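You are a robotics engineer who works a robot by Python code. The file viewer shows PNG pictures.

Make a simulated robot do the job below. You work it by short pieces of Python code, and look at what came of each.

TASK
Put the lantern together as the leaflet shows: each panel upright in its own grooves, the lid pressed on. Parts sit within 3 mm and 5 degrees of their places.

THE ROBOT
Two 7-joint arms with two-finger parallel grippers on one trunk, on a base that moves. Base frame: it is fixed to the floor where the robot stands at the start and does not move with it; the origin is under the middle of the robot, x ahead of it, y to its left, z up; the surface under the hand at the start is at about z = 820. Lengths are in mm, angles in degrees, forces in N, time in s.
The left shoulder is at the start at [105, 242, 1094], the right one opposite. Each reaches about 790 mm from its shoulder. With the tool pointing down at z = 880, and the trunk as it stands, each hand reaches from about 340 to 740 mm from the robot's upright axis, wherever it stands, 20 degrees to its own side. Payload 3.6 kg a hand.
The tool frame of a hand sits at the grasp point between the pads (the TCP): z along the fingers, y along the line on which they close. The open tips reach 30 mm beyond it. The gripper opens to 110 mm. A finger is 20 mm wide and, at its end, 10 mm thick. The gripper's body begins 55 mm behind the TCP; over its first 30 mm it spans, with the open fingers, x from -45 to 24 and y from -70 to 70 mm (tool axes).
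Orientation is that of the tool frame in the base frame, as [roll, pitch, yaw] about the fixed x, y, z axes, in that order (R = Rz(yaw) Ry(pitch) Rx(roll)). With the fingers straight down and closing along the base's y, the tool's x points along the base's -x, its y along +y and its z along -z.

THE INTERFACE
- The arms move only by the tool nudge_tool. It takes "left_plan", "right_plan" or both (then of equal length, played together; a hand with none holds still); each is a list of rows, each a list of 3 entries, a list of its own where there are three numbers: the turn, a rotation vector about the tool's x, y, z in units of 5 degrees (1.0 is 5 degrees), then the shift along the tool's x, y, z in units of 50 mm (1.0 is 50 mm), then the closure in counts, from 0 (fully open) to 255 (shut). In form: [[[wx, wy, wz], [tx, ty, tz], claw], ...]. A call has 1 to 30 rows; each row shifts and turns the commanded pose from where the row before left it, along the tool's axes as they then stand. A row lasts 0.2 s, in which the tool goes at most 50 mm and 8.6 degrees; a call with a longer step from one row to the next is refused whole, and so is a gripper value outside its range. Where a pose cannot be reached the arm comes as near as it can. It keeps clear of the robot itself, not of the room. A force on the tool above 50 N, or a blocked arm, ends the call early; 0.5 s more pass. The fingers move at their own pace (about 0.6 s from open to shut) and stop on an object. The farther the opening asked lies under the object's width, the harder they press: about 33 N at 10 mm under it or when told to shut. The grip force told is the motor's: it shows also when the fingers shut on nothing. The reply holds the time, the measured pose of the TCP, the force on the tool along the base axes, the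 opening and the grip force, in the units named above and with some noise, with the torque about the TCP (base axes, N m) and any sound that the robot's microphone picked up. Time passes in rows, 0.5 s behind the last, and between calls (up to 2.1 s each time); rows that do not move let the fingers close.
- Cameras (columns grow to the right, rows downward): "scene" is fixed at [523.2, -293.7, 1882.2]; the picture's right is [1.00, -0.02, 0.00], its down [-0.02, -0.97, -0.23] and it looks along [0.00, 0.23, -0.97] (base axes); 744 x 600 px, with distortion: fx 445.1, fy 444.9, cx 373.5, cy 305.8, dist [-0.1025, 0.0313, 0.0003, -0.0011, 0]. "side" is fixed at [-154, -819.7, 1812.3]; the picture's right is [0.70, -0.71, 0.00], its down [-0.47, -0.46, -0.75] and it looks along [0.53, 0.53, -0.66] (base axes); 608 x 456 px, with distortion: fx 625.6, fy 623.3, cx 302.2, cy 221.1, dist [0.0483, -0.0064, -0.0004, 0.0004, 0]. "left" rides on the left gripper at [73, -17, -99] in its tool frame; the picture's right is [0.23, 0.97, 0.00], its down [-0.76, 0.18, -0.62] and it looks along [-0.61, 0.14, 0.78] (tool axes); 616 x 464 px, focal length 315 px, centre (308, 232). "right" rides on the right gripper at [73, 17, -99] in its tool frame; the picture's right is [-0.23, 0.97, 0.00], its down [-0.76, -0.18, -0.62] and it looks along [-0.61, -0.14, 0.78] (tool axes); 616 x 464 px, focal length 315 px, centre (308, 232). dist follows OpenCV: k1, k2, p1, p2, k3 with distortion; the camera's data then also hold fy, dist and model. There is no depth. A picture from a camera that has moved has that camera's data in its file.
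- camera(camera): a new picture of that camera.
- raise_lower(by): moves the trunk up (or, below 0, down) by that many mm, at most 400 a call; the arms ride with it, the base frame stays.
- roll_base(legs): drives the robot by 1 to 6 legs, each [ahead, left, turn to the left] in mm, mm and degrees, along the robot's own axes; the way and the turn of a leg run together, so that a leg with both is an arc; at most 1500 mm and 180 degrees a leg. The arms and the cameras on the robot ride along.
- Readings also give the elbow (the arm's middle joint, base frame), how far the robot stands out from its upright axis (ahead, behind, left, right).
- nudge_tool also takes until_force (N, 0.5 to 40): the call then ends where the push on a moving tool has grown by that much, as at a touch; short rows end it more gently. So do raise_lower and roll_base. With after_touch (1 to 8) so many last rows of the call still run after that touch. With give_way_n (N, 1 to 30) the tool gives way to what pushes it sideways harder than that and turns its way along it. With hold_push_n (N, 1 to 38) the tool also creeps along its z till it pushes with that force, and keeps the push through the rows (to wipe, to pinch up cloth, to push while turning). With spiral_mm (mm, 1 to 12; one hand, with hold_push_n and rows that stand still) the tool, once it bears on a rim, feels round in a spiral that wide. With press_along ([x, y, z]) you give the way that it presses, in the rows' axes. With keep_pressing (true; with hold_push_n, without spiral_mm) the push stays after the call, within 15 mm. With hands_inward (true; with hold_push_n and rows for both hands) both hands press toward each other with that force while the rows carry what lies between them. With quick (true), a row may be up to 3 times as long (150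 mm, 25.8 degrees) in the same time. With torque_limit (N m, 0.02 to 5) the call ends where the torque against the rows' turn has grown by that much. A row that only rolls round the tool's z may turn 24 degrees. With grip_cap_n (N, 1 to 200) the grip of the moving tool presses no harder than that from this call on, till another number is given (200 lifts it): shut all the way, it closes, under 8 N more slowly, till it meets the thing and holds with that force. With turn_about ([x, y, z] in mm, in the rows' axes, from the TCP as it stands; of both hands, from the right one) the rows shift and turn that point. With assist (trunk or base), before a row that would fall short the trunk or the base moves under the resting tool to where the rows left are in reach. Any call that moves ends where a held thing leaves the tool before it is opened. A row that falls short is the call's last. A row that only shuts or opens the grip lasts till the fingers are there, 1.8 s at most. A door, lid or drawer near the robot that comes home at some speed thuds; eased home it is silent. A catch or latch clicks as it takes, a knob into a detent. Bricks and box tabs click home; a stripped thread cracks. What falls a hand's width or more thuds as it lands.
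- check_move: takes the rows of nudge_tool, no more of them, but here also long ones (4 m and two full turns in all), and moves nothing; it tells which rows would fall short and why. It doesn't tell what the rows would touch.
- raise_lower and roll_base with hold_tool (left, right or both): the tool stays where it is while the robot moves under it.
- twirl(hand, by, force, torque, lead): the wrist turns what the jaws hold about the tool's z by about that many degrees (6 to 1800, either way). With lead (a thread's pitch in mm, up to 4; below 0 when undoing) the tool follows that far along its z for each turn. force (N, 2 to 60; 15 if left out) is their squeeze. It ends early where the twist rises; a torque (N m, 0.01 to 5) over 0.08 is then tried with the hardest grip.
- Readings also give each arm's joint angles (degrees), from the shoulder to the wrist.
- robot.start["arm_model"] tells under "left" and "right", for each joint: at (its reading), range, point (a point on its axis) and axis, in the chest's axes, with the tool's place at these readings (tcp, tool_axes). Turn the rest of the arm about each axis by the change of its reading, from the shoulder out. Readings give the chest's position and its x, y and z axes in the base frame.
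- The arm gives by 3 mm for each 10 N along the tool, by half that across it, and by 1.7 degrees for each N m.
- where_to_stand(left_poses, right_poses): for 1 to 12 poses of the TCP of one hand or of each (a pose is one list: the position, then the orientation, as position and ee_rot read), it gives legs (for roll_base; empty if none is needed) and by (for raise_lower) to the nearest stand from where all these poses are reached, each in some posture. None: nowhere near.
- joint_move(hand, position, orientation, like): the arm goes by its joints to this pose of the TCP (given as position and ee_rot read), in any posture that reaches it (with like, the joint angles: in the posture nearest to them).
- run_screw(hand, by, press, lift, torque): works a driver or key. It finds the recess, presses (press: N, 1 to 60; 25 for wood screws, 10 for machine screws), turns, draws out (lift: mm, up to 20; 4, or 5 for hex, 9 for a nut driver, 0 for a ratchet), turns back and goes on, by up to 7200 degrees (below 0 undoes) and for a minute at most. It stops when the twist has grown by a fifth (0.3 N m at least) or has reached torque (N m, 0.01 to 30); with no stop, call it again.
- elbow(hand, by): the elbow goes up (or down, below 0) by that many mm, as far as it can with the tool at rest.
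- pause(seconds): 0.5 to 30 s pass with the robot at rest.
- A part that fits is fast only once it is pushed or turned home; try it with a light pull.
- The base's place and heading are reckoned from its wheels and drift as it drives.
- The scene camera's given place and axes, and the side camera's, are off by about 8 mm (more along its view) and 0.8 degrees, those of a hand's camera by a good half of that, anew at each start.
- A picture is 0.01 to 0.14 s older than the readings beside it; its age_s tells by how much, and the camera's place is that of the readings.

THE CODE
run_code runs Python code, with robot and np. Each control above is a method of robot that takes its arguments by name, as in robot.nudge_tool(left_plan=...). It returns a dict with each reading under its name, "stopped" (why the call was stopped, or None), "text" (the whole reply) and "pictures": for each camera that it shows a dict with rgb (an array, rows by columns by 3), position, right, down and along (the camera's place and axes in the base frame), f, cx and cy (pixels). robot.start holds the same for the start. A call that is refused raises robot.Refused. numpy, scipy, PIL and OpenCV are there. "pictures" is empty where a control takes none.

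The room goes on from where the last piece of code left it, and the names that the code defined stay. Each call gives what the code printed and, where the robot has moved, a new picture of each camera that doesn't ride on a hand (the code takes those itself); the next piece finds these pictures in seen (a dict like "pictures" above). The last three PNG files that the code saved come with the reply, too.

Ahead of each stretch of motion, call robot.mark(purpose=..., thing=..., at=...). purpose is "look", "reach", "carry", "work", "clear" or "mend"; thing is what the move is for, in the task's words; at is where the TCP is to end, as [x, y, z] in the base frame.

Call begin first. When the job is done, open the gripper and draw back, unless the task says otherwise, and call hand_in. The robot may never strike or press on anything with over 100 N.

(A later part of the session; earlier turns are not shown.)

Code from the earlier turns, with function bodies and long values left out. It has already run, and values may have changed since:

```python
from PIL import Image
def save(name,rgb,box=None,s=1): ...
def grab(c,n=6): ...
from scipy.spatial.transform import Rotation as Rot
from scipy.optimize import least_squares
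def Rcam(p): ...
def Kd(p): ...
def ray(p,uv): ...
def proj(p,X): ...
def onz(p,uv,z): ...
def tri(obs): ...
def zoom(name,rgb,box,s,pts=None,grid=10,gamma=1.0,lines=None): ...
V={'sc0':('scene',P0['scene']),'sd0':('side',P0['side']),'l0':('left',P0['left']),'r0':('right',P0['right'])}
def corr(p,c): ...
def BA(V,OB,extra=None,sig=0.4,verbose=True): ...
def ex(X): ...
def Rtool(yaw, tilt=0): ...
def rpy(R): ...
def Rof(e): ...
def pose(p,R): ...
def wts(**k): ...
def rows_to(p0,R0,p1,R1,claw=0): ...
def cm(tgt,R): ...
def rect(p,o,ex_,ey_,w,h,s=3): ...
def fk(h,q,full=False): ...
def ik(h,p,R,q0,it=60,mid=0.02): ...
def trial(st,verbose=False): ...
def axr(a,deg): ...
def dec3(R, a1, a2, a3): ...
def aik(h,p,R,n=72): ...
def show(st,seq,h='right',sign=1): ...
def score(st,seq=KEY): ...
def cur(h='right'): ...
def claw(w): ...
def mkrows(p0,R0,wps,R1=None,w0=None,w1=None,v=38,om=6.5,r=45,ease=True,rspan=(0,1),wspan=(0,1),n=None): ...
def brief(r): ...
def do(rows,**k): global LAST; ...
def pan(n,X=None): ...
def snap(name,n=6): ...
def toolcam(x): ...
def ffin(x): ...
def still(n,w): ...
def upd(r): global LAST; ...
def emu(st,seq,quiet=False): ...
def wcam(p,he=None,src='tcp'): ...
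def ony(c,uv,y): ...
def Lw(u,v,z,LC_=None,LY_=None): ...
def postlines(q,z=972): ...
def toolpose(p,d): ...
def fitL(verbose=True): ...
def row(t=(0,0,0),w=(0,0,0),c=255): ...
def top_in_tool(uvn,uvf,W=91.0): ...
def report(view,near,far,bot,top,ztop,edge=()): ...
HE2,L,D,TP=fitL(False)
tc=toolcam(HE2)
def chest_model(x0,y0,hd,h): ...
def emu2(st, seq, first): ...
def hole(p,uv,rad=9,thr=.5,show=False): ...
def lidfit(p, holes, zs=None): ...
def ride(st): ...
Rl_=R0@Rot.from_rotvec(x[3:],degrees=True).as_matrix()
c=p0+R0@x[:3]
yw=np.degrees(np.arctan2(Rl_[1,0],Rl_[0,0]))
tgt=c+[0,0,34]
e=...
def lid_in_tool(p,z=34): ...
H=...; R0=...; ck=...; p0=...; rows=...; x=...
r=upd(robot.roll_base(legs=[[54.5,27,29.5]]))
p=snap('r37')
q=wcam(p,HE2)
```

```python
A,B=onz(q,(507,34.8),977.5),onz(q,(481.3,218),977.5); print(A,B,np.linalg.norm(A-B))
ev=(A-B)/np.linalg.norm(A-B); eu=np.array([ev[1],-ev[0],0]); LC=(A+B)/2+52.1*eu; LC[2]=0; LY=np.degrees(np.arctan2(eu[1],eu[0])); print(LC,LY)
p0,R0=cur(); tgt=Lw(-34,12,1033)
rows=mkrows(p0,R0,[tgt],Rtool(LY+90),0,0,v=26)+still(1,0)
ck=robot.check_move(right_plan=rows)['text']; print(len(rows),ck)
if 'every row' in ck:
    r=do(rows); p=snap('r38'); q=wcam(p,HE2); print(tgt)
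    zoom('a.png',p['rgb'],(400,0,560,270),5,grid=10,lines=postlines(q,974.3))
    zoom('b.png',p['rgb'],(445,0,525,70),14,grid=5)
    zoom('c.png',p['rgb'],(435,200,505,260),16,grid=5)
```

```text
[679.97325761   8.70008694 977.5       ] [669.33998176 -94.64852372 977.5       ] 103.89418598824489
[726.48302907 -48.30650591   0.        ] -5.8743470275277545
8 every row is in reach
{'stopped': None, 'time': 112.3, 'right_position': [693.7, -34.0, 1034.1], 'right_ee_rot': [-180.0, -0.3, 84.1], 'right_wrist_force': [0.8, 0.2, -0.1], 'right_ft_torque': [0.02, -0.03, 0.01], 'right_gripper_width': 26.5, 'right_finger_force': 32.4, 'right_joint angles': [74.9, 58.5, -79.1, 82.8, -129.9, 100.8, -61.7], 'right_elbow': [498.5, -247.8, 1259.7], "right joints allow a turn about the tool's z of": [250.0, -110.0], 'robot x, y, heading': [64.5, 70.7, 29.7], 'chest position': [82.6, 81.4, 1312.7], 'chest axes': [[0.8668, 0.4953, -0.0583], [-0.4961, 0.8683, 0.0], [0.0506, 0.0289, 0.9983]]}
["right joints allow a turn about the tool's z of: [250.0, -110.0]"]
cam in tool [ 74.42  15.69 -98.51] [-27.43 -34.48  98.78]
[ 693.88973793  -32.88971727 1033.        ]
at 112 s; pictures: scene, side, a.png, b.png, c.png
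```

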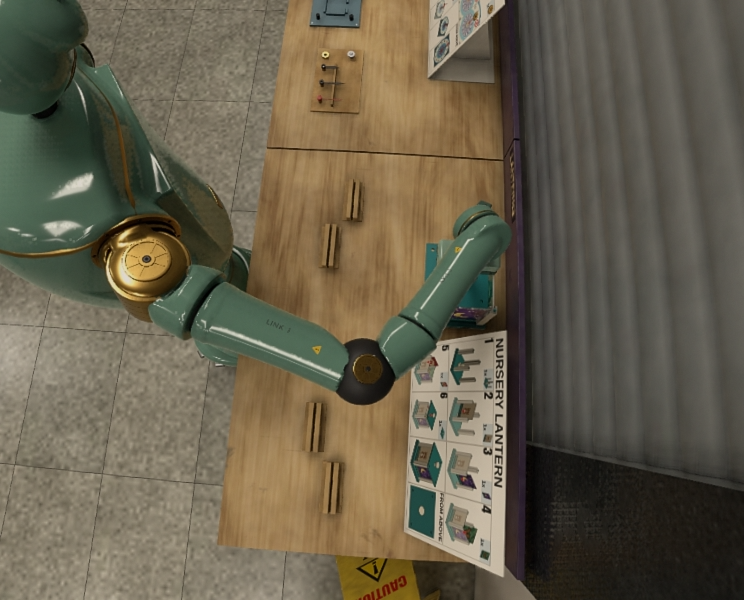

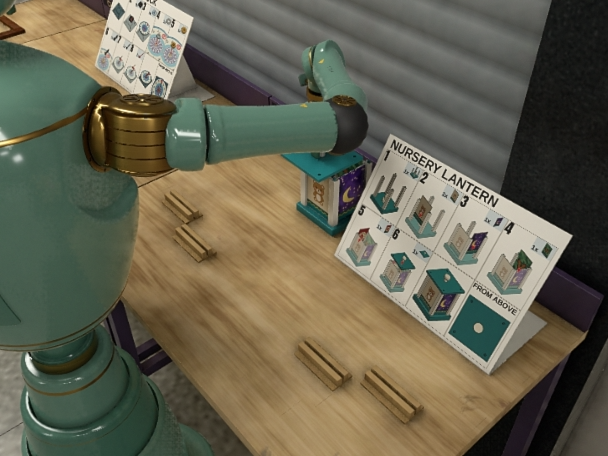

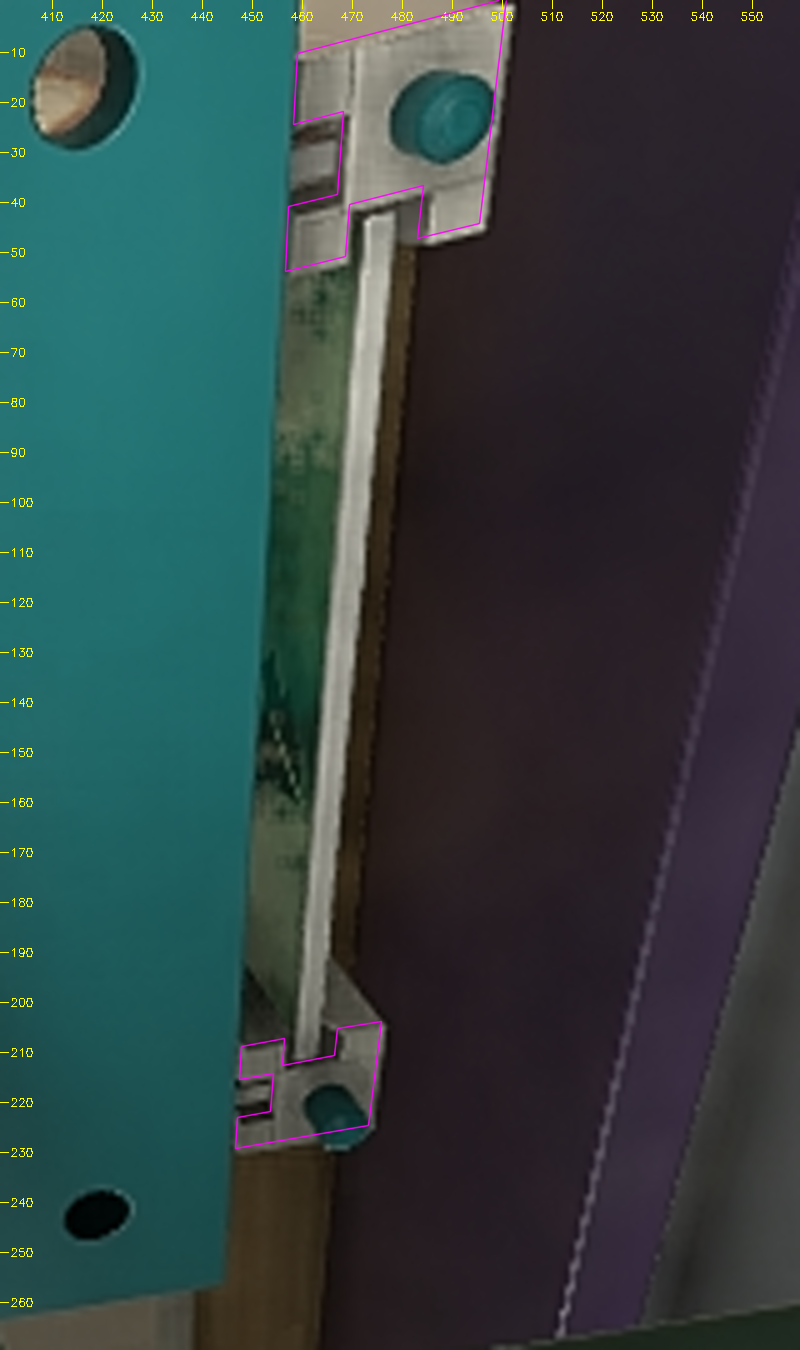

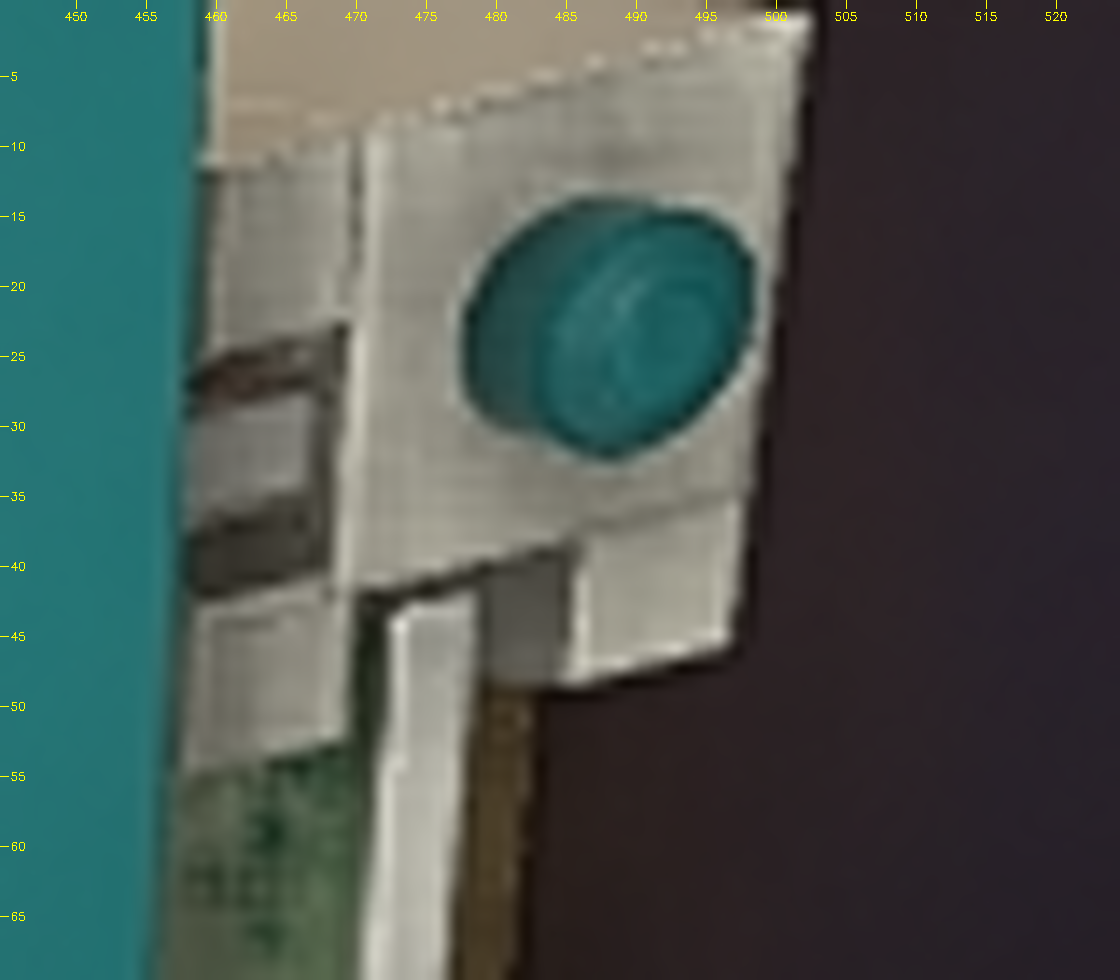

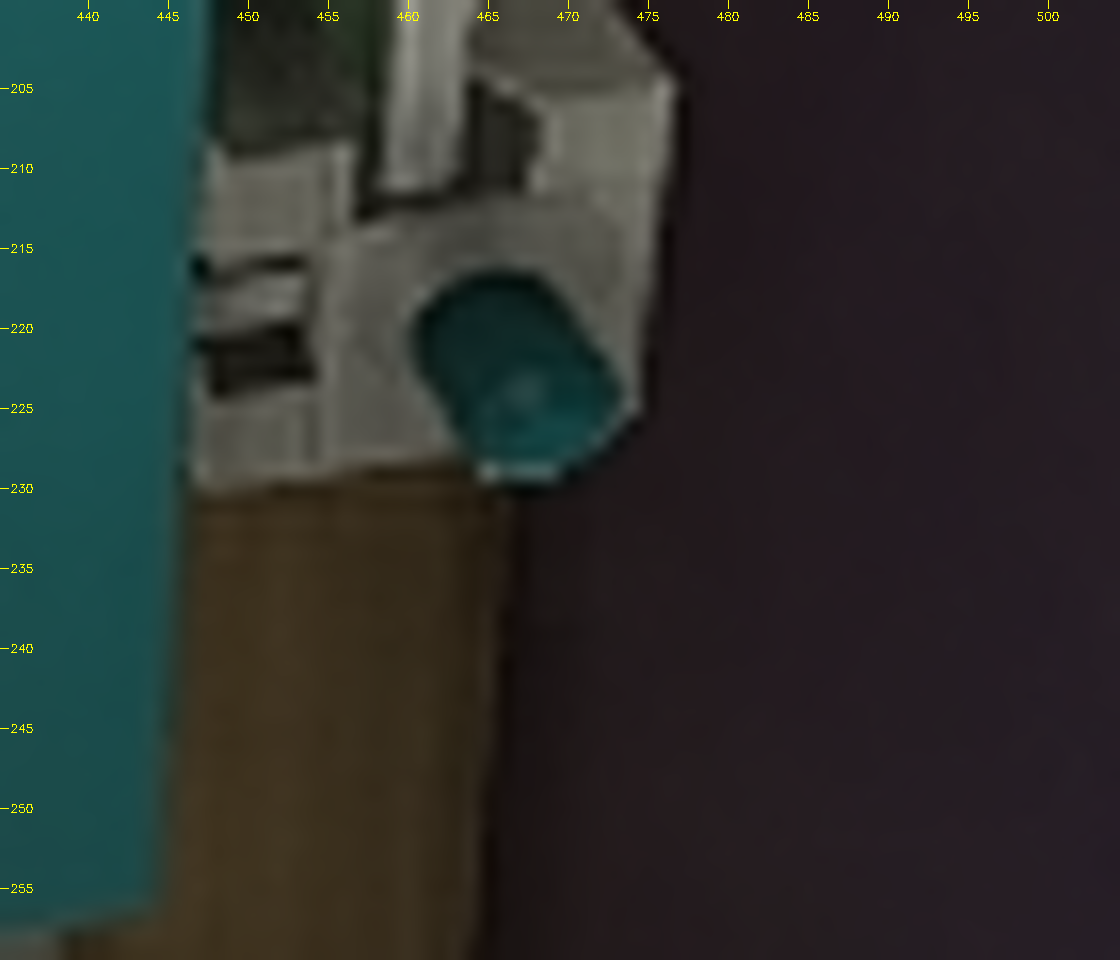

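```python
F=[(1,'o',1,'i',(497,46)),(1,'h',1,'i',(485.3,48.8)),(1,'l',1,'i',(469.7,52.5)),(1,'l',1,'g',(470,42)),(1,'h',1,'g',(486,38.2)),(1,'g',1,'h',(469.3,22.8)),(1,'g',1,'l',(468.3,40.3)),(1,'o',1,'o',(502.8,0.2)),
(1,'o',-1,'i',(477,204.3)),(1,'h',-1,'i',(468,205.8)),(1,'l',-1,'i',(457,208.3)),(1,'l',-1,'g',(456.6,213.3)),(1,'o',-1,'o',(474.5,225.3)),(1,'i',-1,'o',(446.6,230.5)),(1,'g',-1,'h',(454,223.2))]
t,R=toolpose(p,np.zeros(6)); dn=R.T@[0,0,-1]; tilt0=np.degrees([-dn[1],dn[0]]); print('tilt prior',tilt0)
def f(x):
    Rm=Rot.from_rotvec(x[3:],degrees=True).as_matrix()
    W=np.array([x[:3]+Rm@[b_*D[kb],a*D[ka],0] for a,ka,b_,kb,_ in F])
    return np.r_[(proj(tc,W)-np.array([o[4] for o in F])).ravel()/.35,(x[3:5]-tilt0)/.15]
s=least_squares(f,[-12,34,60,0,0,0]); XL=s.x; print(XL.round(2),np.sqrt(np.mean(s.fun**2)).round(2),np.sqrt(np.diag(np.linalg.inv(s.jac.T@s.jac))).round(2))
Rm=Rot.from_rotvec(XL[3:],degrees=True).as_matrix()
for h in (5,6,7): print(h,proj(tc,XL[:3]+Rm@[52.1,52.1,-h]))
x,H=lid_in_tool(p)
# size of holes and lid thickness
a=onz(tc,(405.7,17),33.5);b_=onz(tc,(427.3,17),33.5); print('hole',np.linalg.norm(a-b_))
for th in (4,5,6): print(th,proj(tc,[[52.1+3.2*np.cos(u),52.1+3.2*np.sin(u),33.5+th] for u in np.linspace(0,6.28,60)])[:,0].max())
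zoom('a.png',p['rgb'],(398,0,436,36),24,grid=2)
```

```text
tilt prior [ 0.00713789 -0.31844744]
[-1.197e+01  3.452e+01  5.982e+01 -2.000e-02 -2.100e-01  1.000e-02] 0.83 [0.08 0.12 0.29 0.15 0.14 0.08]
5 [[490.00940837  23.79058576]]
6 [[491.14382658  24.06535152]]
7 [[492.29243825  24.34355506]]
{(1, -1): array([140.56,  90.17]), (1, 1): array([416.28,  17.13]), (-1, 1): array([418.72, 242.6 ])} [6.000e-02 5.000e-02 3.349e+01 3.000e-02 5.000e-02 1.000e-02] 0.05
hole 7.3521764573770705
4 422.372428414347
5 421.56115922103385
6 420.76122686831934
at 112 s; pictures: a.png
```

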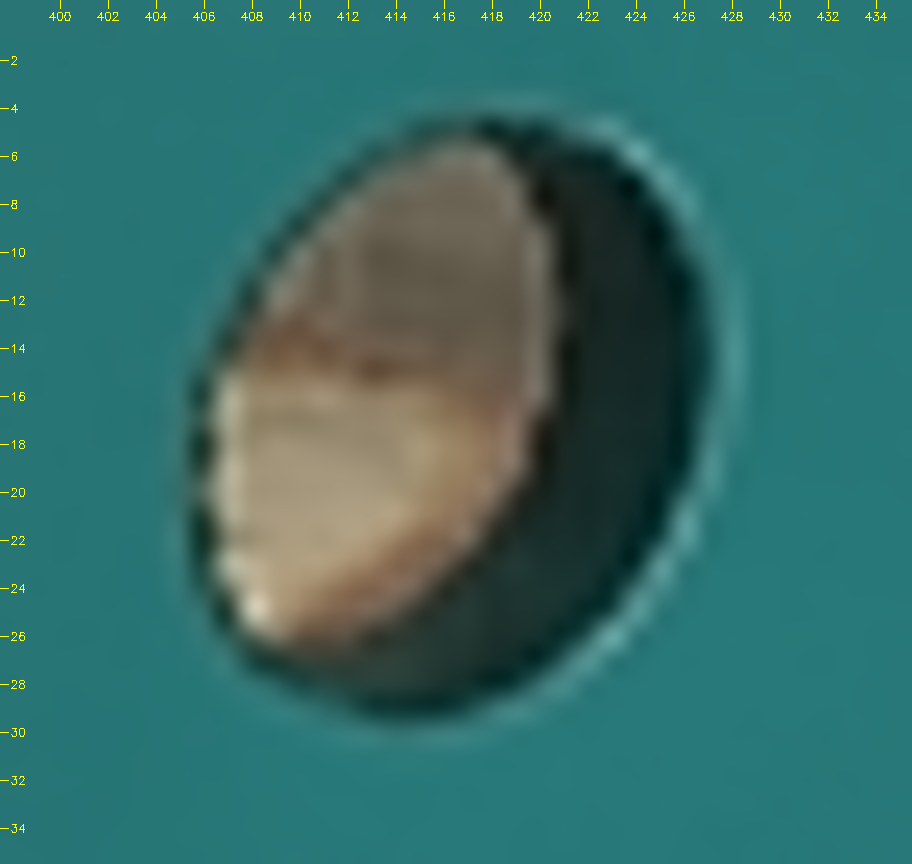

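```python
p0,R0=cur(); tgt=p0+R0@np.array([-11.9,34.5,9.5]); R1=R0@Rot.from_rotvec([0,-0.25,0],degrees=True).as_matrix()
rows=mkrows(p0,R0,[p0+R0@np.array([-10.5,30.5,3]),tgt],R1,0,0,n=6,r=8)+still(2,0)
r=do(rows); p=snap('r39'); print(tgt)
def holeview(p,gap,dx=0,dy=0):
    ims=[]
    for sx,sy,box in[(1,1,(396,0,436,40)),(1,-1,(121,70,161,110))]:
        Ls=[]
        for rr,z in[(1.5,40+gap),(3,42+gap),(3,47+gap)]:
            uv=proj(tc,[[52.1*sx+dx+rr*np.cos(u),52.1*sy+dy+rr*np.sin(u),z] for u in np.linspace(0,6.283,30)]); Ls+=list(zip(uv[:-1],uv[1:]))
        ims.append(np.vstack([zoom(None,p['rgb'],box,16,grid=4,gamma=.6),zoom(None,p['rgb'],box,16,grid=4,gamma=.6,lines=Ls)]))
    Image.fromarray(np.hstack(ims)).save('a.png')
holeview(p,3.3)
S=grab('side',6); zoom('b.png',S['rgb'],(285,125,385,245),10,grid=5)
```

```text
{'stopped': None, 'time': 114.0, 'right_position': [726.8, -49.0, 1024.5], 'right_ee_rot': [180.0, 0.3, 84.2], 'right_wrist_force': [0.7, -0.9, -0.5], 'right_mean force': [0.33, -0.35, -1.25], 'right_ft_torque': [-0.01, 0.03, -0.02], 'right_gripper_width': 26.5, 'right_finger_force': 32.4, 'right_joint angles': [75.5, 55.2, -79.8, 71.3, -128.8, 99.4, -69.2], 'right_elbow': [506.4, -231.1, 1255.4], "right joints allow a turn about the tool's z of": [260.0, -110.0], 'robot x, y, heading': [64.5, 70.7, 29.7], 'chest position': [82.6, 81.3, 1312.7], 'chest axes': [[0.8668, 0.4953, -0.0581], [-0.4961, 0.8683, 0.0001], [0.0505, 0.0288, 0.9983]]}
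['left_mean force: [0.17, -0.06, -0.29]', 'right_mean force: [0.33, -0.35, -1.25]', "right joints allow a turn about the tool's z of: [260.0, -110.0]"]
cam in tool [ 73.87  17.87 -98.09] [-27.22 -34.61  98.82]
[ 726.79914584  -49.33366562 1024.53782225]
at 114 s; pictures: scene, side, a.png, b.png
```

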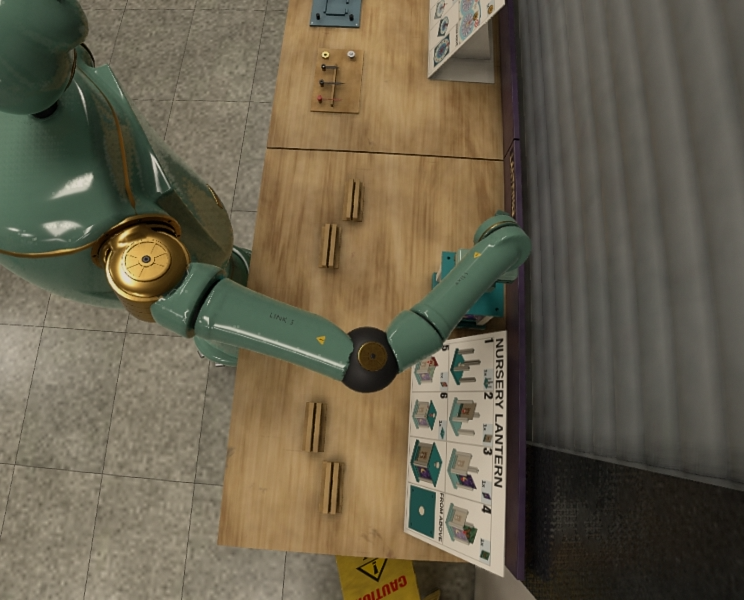

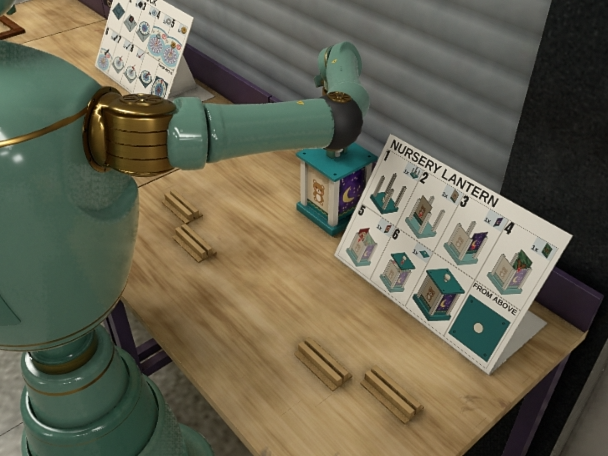

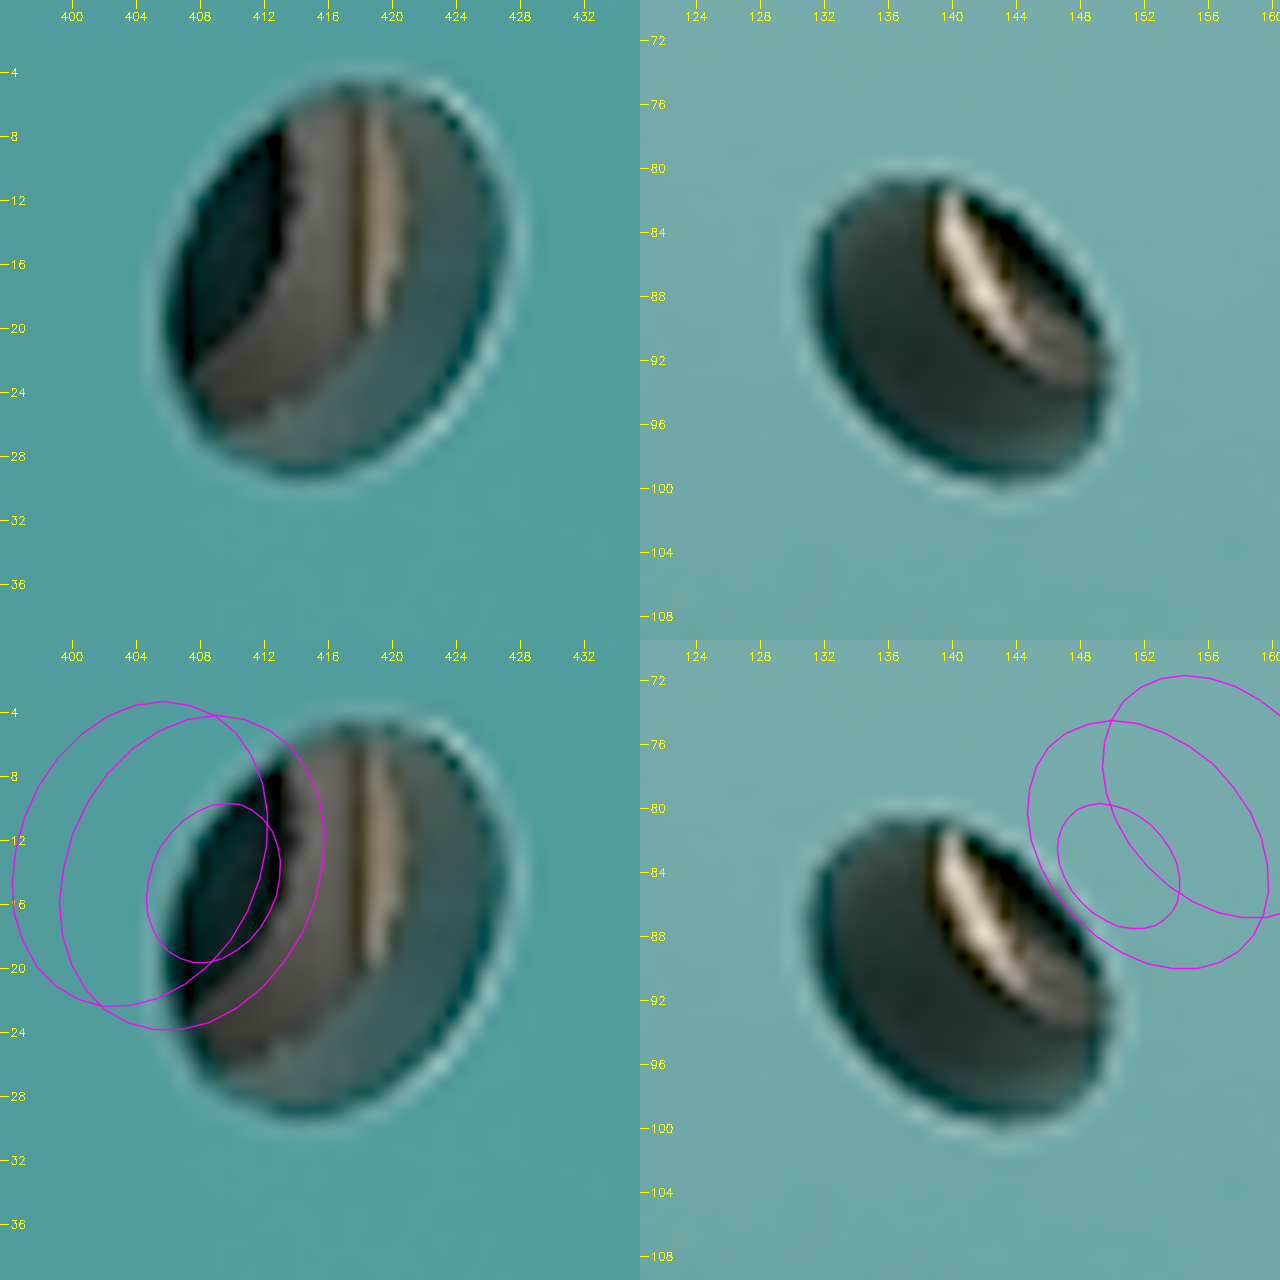

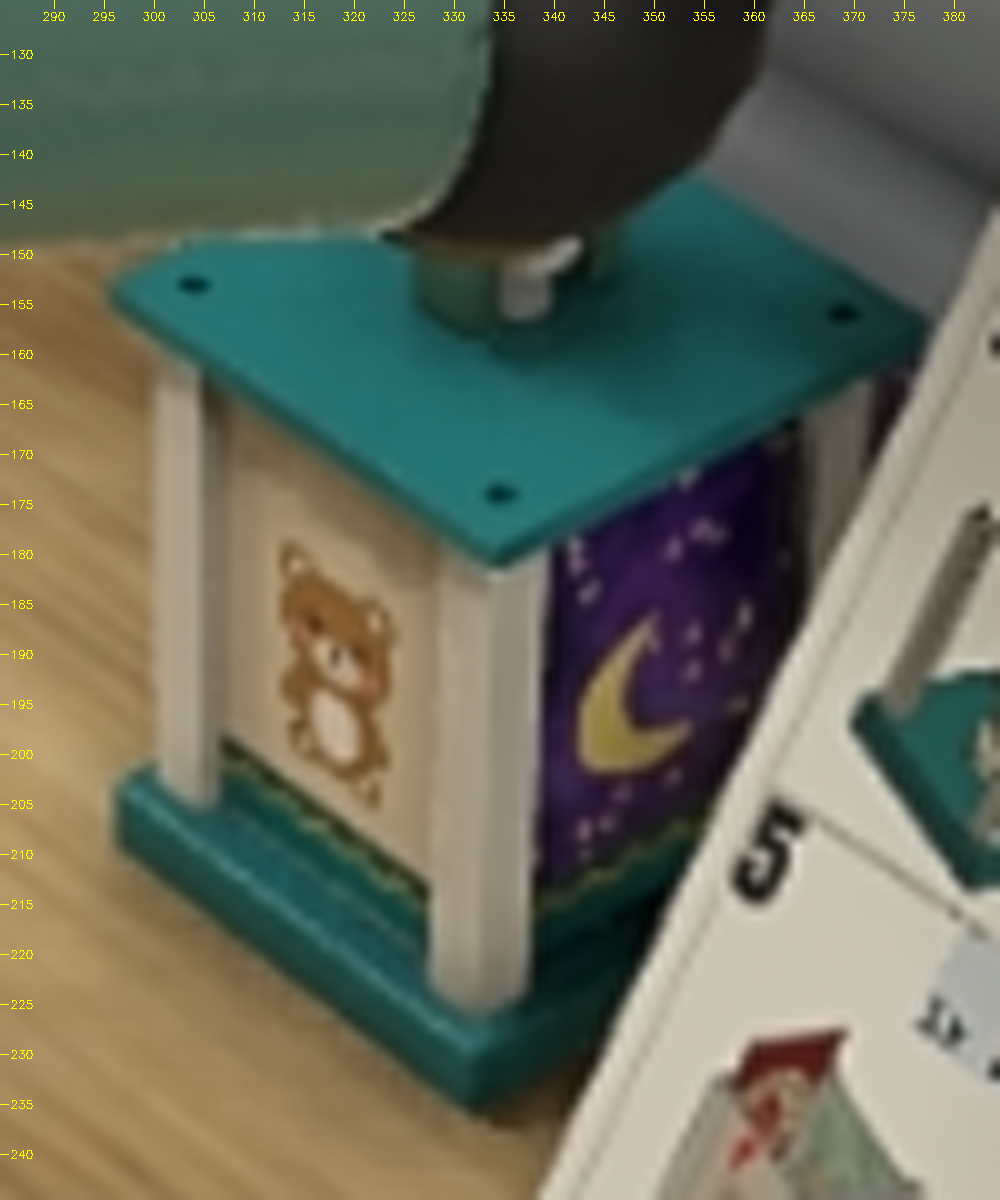

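```python
e1,e2=onz(tc,(417.3,12),50.3),onz(tc,(143.6,86),50.3); print(e1.round(2),e2.round(2),(e1[1]+e2[1])/2)
robot.mark(purpose='work',thing='lid',at=[726,-49,1014])
rows=[row((0.1,-0.7,1)),row((0,-0.2,1.5))]+[row((0,0,1.8))]*6
r=do(rows,until_force=6); p=snap('r40'); print([l for l in r['text'].split('\n') if 'sound' in l])
x,H=lid_in_tool(p)
holeview(p,-5)
S=grab('side',6); zoom('b.png',S['rgb'],(285,125,385,245),10,grid=5)
```

```text
[51.31 56.97 50.3 ] [ 50.98 -59.03  50.3 ] -1.0284847752883337
{'stopped': "stopped in row 8 (right hand): the force on the tool changed by as much as was asked; the commanded pose now lies on the row's line, as far along as the tool got", 'time': 116.1, 'right_position': [728.1, -46.9, 1017.5], 'right_ee_rot': [-179.9, 0.3, 84.2], 'right_wrist_force': [0.1, -0.4, 1.2], 'right_ft_torque': [0.03, 0.08, 0.01], 'right_gripper_width': 26.5, 'right_finger_force': 33.0, 'right_joint angles': [74.7, 54.9, -79.7, 70.9, -128.6, 98.5, -68.8], 'right_elbow': [504.4, -233.0, 1253.7], "right joints allow a turn about the tool's z of": [250.0, -110.0], 'robot x, y, heading': [64.5, 70.7, 29.7], 'chest position': [82.3, 81.4, 1312.6], 'chest axes': [[0.8668, 0.4952, -0.058], [-0.4961, 0.8683, -0.0001], [0.0503, 0.0289, 0.9983]]}
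["right joints allow a turn about the tool's z of: [250.0, -110.0]", "stopped in row 8 (right hand): the force on the tool changed by as much as was asked; the commanded pose now lies on the row's line, as far along as the tool got"]
cam in tool [ 72.49  14.93 -98.21] [-27.42 -34.55  98.8 ]
[]
{(1, -1): array([140.41,  90.27]), (1, 1): array([416.35,  17.01]), (-1, 1): array([418.85, 242.57])} [ 8.00e-02  7.00e-02  3.34e+01  4.00e-02  8.00e-02 -2.00e-02] 0.09
at 116 s; pictures: scene, side, a.png, b.png
```

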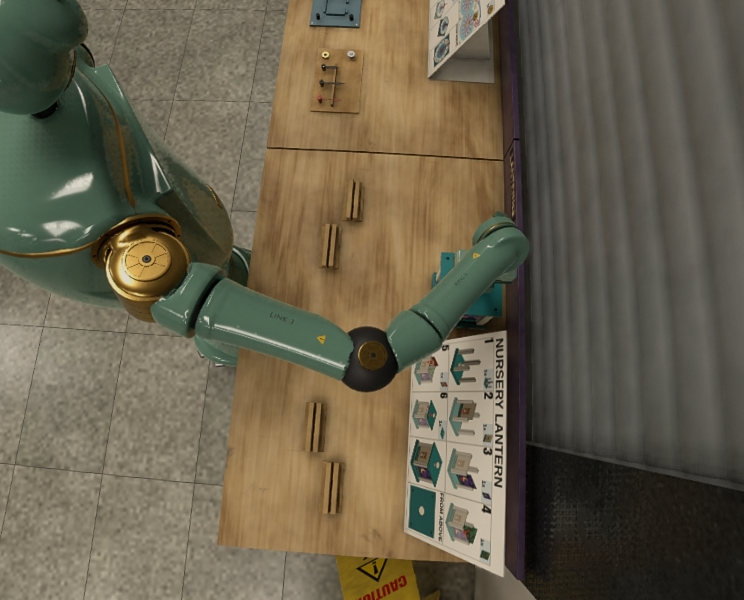

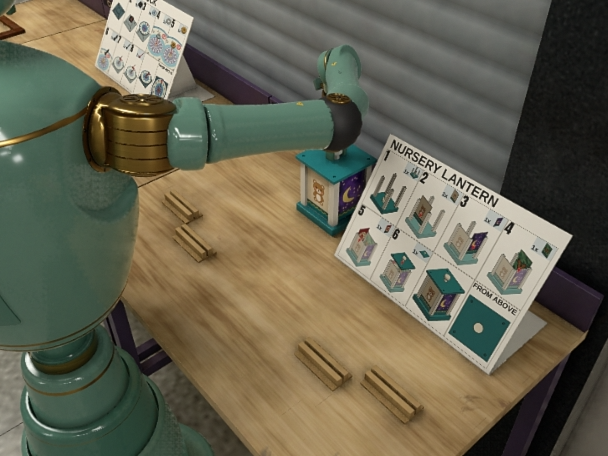

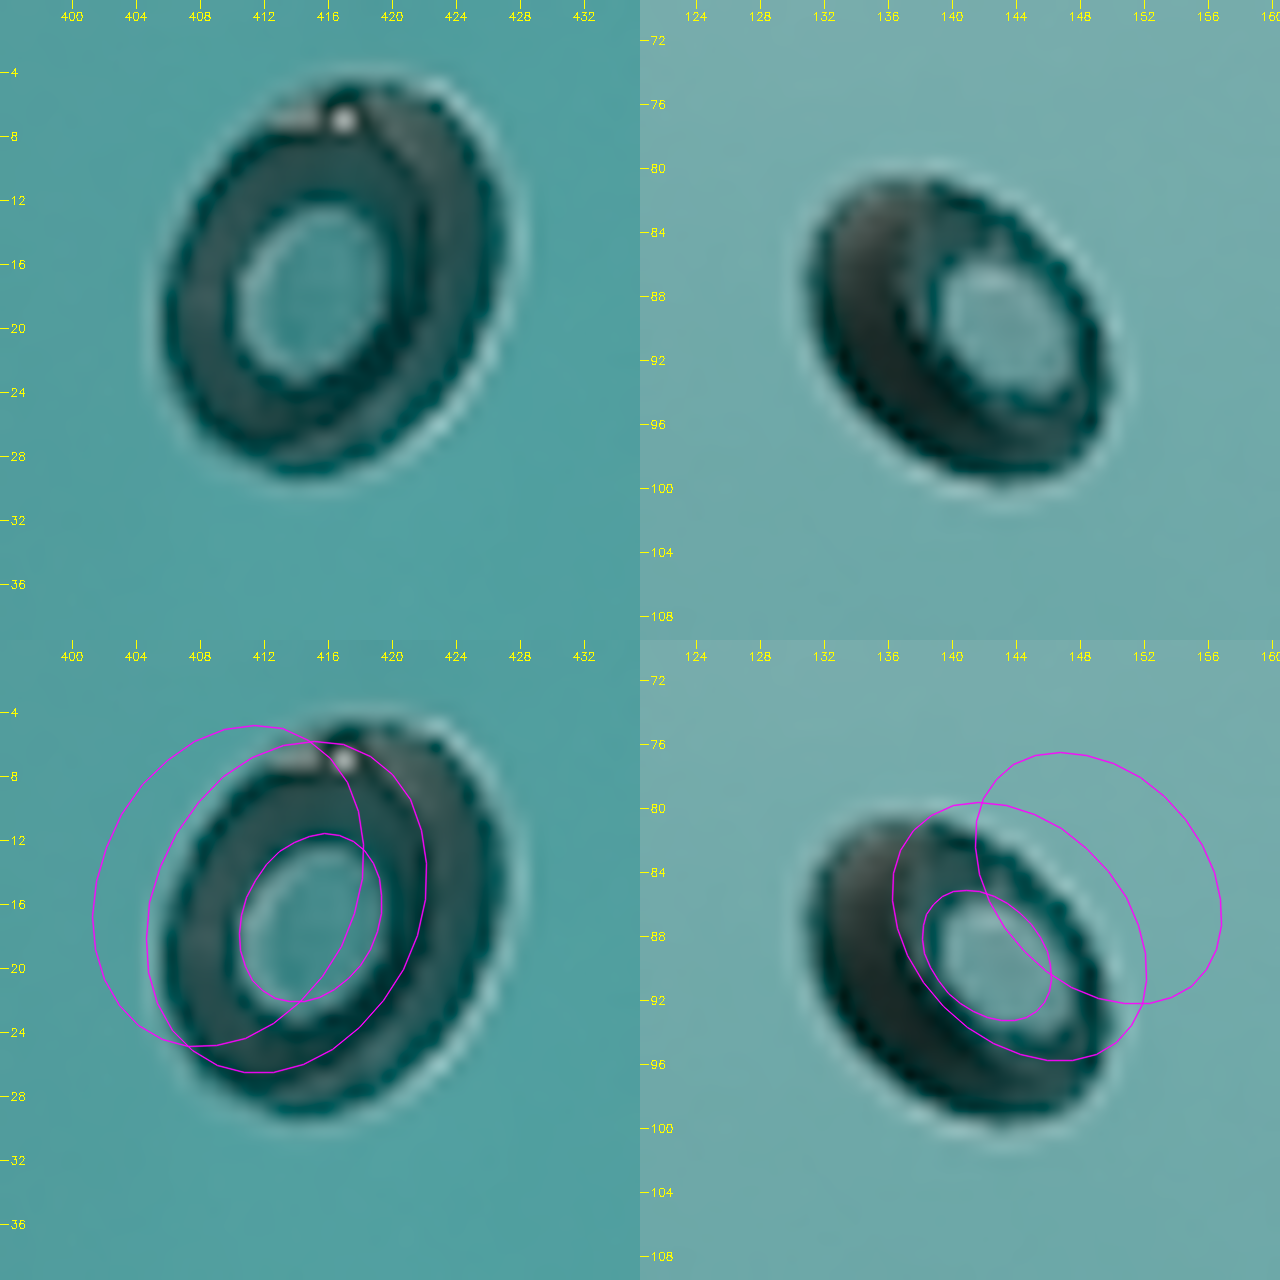

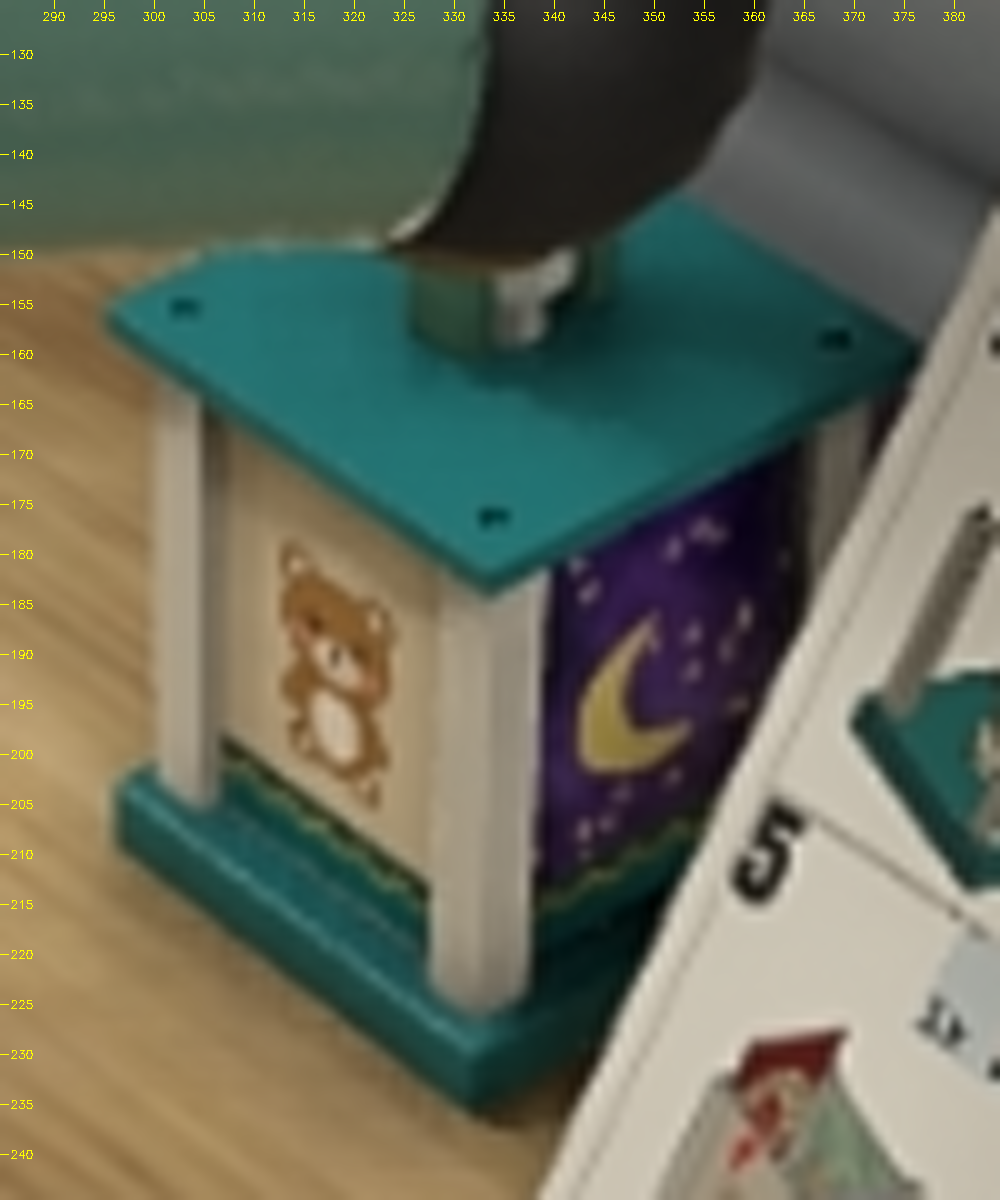

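```python
r=do([row()]*10,hold_push_n=25); p=snap('r41'); print(r['text'])
x,H=lid_in_tool(p)
holeview(p,-7.3)
S=grab('side',6); zoom('b.png',S['rgb'],(285,125,385,245),10,grid=5)
```

```text
{'stopped': None, 'time': 118.3, 'right_position': [726.4, -47.6, 1015.1], 'right_ee_rot': [179.5, 0.1, 83.9], 'right_wrist_force': [0.5, -3.2, 22.2], 'right_mean force': [-0.09, -3.19, 19.86], 'right_ft_torque': [-0.08, -0.02, 0.0], 'right_gripper_width': 26.5, 'right_finger_force': 32.7, 'right_joint angles': [74.1, 54.8, -79.5, 70.6, -128.6, 97.4, -68.2], 'right_elbow': [504.7, -229.5, 1249.0], "right joints allow a turn about the tool's z of": [250.0, -110.0], 'robot x, y, heading': [64.5, 70.7, 29.7], 'chest position': [79.7, 82.4, 1314.4], 'chest axes': [[0.8669, 0.4953, -0.0563], [-0.4961, 0.8683, -0.0009], [0.0484, 0.0287, 0.9984]]}
['left_mean force: [-0.05, -0.02, -0.14]', 'right_mean force: [-0.09, -3.19, 19.86]', "right joints allow a turn about the tool's z of: [250.0, -110.0]", 'heard: snap']
cam in tool [ 73.41  15.62 -97.7 ] [-27.23 -34.4   98.78]
time: 118.3
left_position: [291.6, 550.9, 1308.7]
left_ee_rot: [180.0, 0.3, -150.2]
left_wrist_force: [-0.6, 0.2, -0.1]
left_mean force: [-0.05, -0.02, -0.14]
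left_ft_torque: [-0.03, 0.0, -0.01]
left_gripper_width: 109.9
left_finger_force: 0.0
left_joint angles: [132.0, 52.7, -108.9, 96.9, 157.3, -124.0, 85.7]
left_elbow: [14.0, 586.2, 1439.1]
right_position: [726.4, -47.6, 1015.1]
right_ee_rot: [179.5, 0.1, 83.9]
right_wrist_force: [0.5, -3.2, 22.2]
right_mean force: [-0.09, -3.19, 19.86]
right_ft_torque: [-0.08, -0.02, 0.0]
right_gripper_width: 26.5
right_finger_force: 32.7
right_joint angles: [74.1, 54.8, -79.5, 70.6, -128.6, 97.4, -68.2]
right_elbow: [504.7, -229.5, 1249.0]
right joints allow a turn about the tool's z of: [250.0, -110.0]
trunk travel left (down, up): [-428.0, 336.0]
robot x, y, heading: [64.5, 70.7, 29.7]
stands out: [598.0, 307.0, 548.0, 545.0]
chest position: [79.7, 82.4, 1314.4]
chest axes: [[0.8669, 0.4953, -0.0563], [-0.4961, 0.8683, -0.0009], [0.0484, 0.0287, 0.9984]]
heard: snap
{(1, -1): array([137.92,  93.5 ]), (1, 1): array([415.94,  17.95]), (-1, 1): array([419.41, 244.34])} [-0.2  -0.24 31.79  0.12  0.21 -0.32] 0.26
at 118 s; pictures: scene, side, a.png, b.png
```

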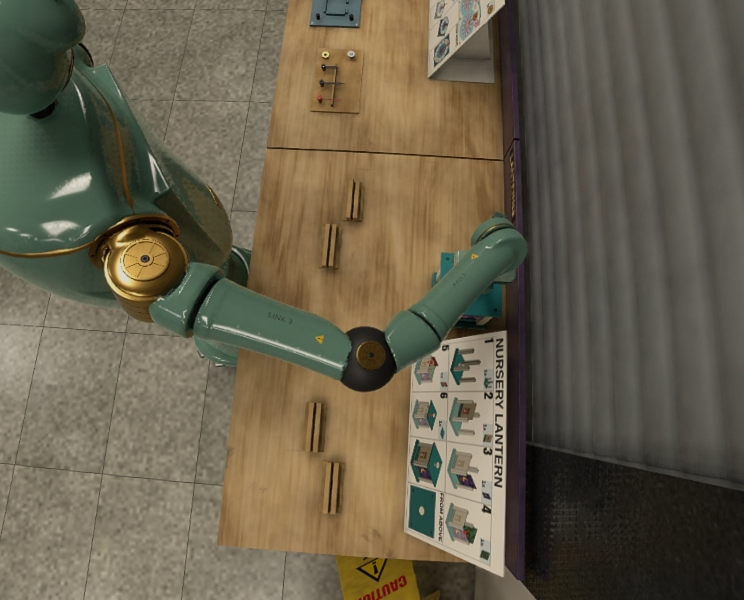

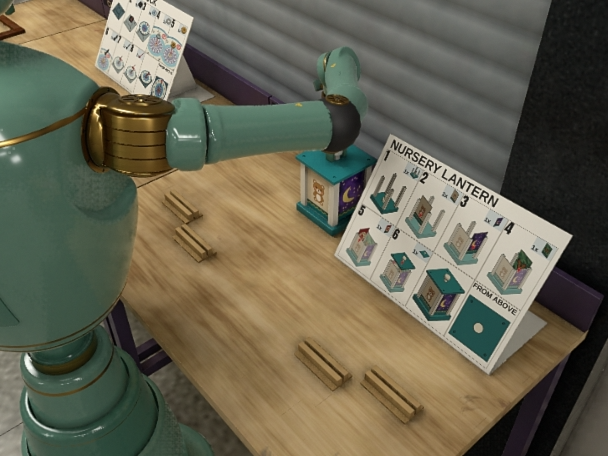

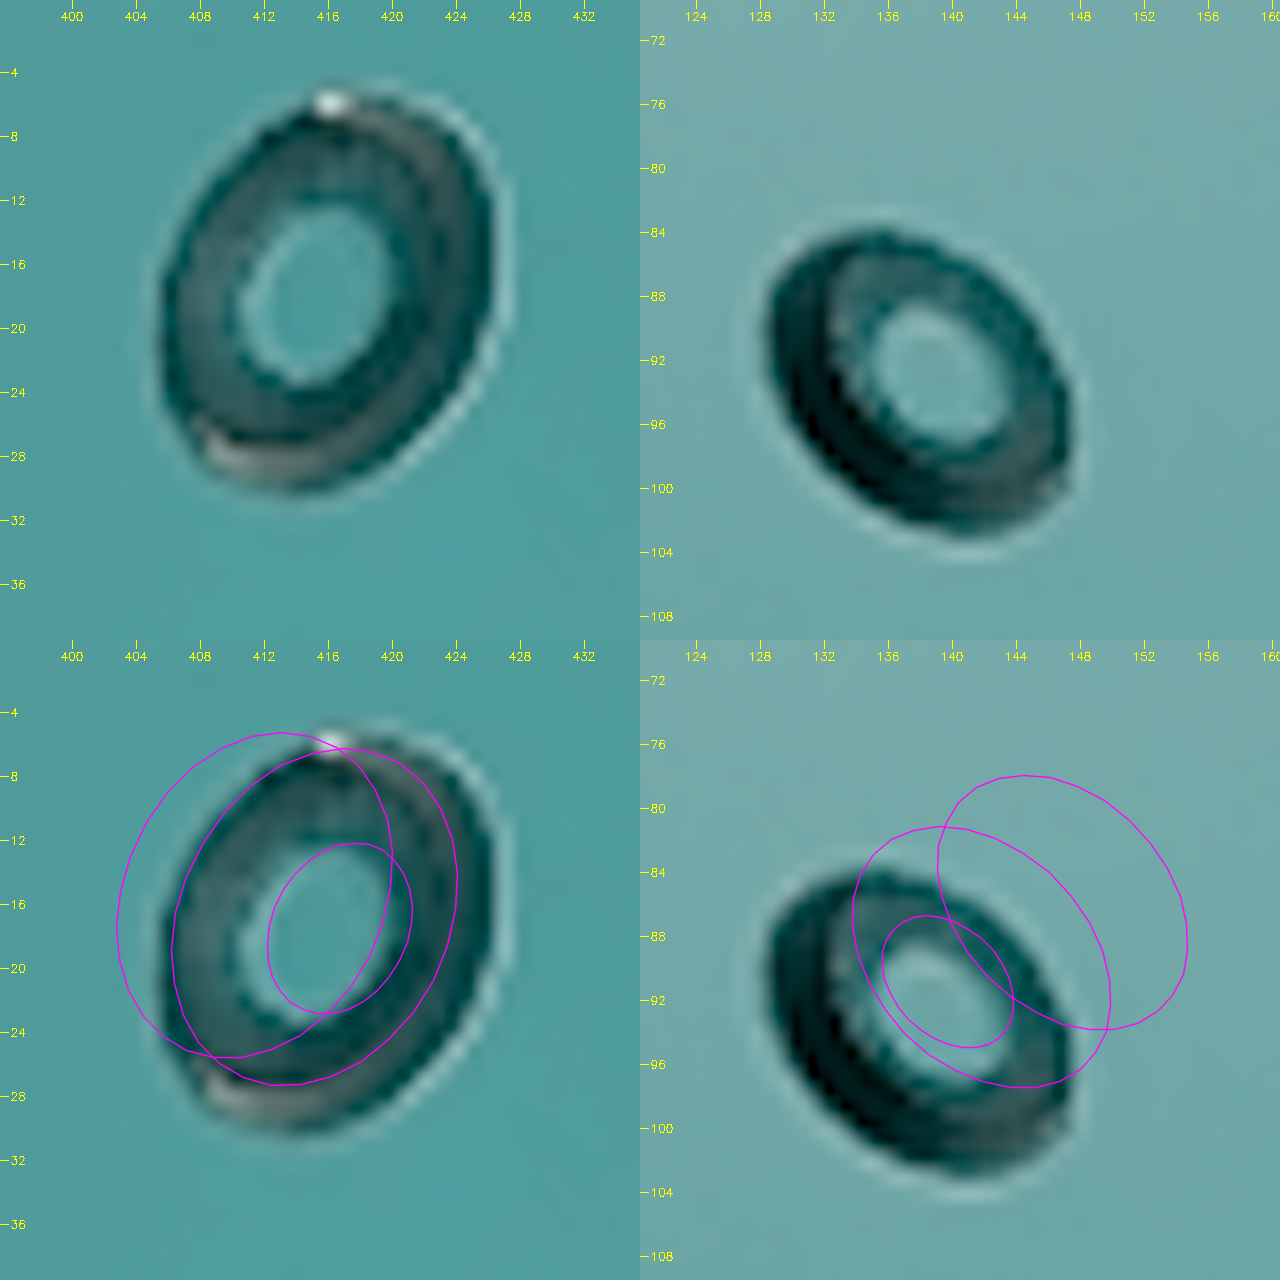

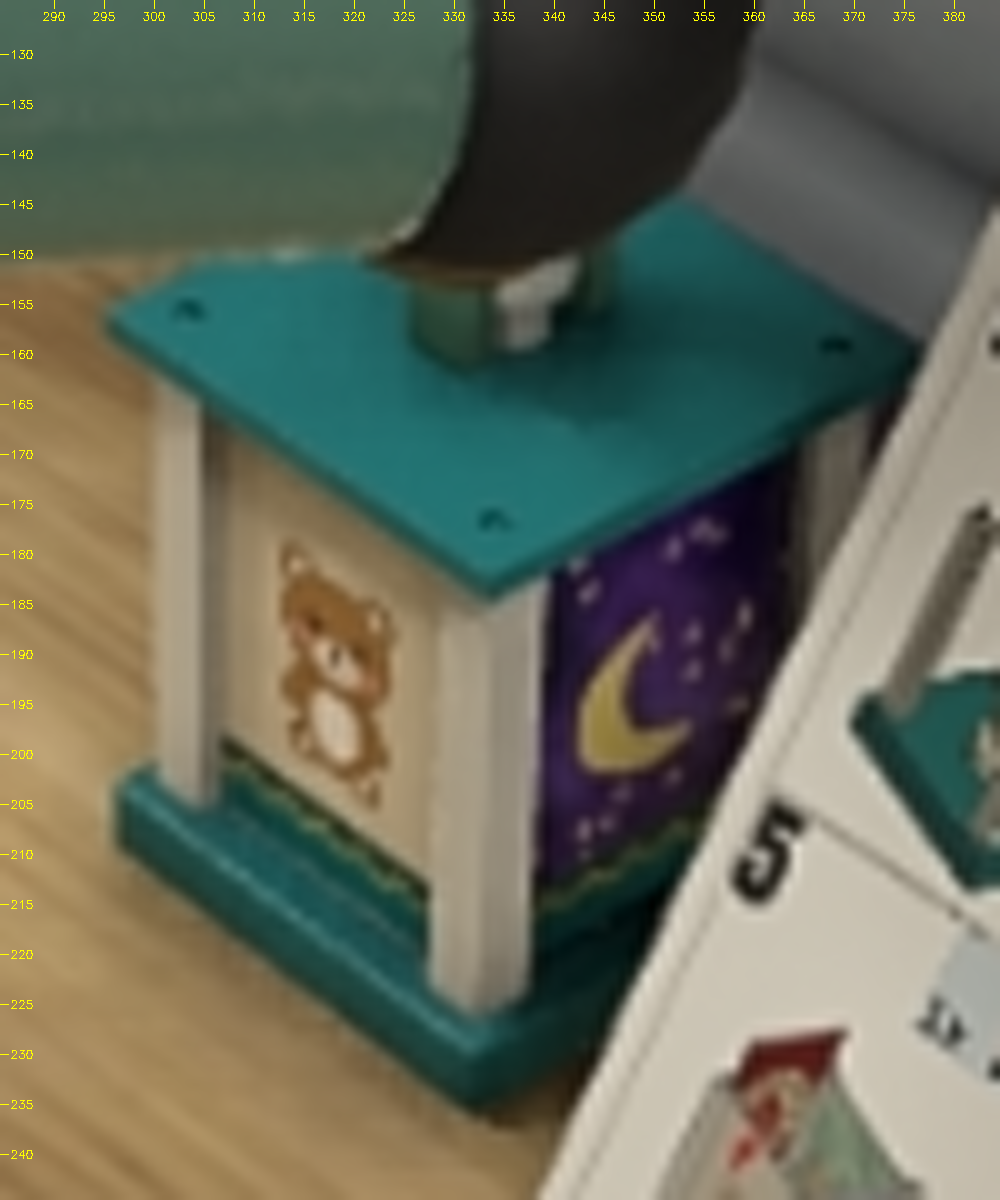

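```python
pp=V['r32'][1]; zoom('a.png',pp['rgb'],(296,145,340,200),20,grid=2,gamma=.7)
t_,R_=toolpose(pp,np.zeros(6))
top=onz(tc,(329.3,160.2),71.6)
print([(th,proj(tc,top+[0,0,th]).round(1)) for th in (5,6,7,8)])
pp=V['r28'][1]; zoom('b.png',pp['rgb'],(478,175,532,220),20,grid=2,gamma=.8)
# peg tips vs hole rims now
for sx,sy,hc,pc in[(1,1,(415.94,17.95),(415.3,17.8)),(1,-1,(137.92,93.5),(139.3,92.8))]:
    a=onz(tc,hc,31.8); print([ (d,(onz(tc,pc,31.8+d)-a)[:2].round(2)) for d in (0,.5,1,1.5)])
zoom('c.png',p['rgb'],(400,230,440,256),24,grid=2,gamma=.6)
```

```text
[(5, array([[328.8, 156.4]])), (6, array([[328.7, 155.6]])), (7, array([[328.7, 154.9]])), (8, array([[328.6, 154.2]]))]
[(0, array([ 0.09, -0.21])), (0.5, array([ 0.02, -0.08])), (1, array([-0.05,  0.05])), (1.5, array([-0.13,  0.18]))]
[(0, array([0.11, 0.66])), (0.5, array([0.04, 0.38])), (1, array([-0.04,  0.1 ])), (1.5, array([-0.11, -0.17]))]
at 118 s; pictures: a.png, b.png, c.png
```

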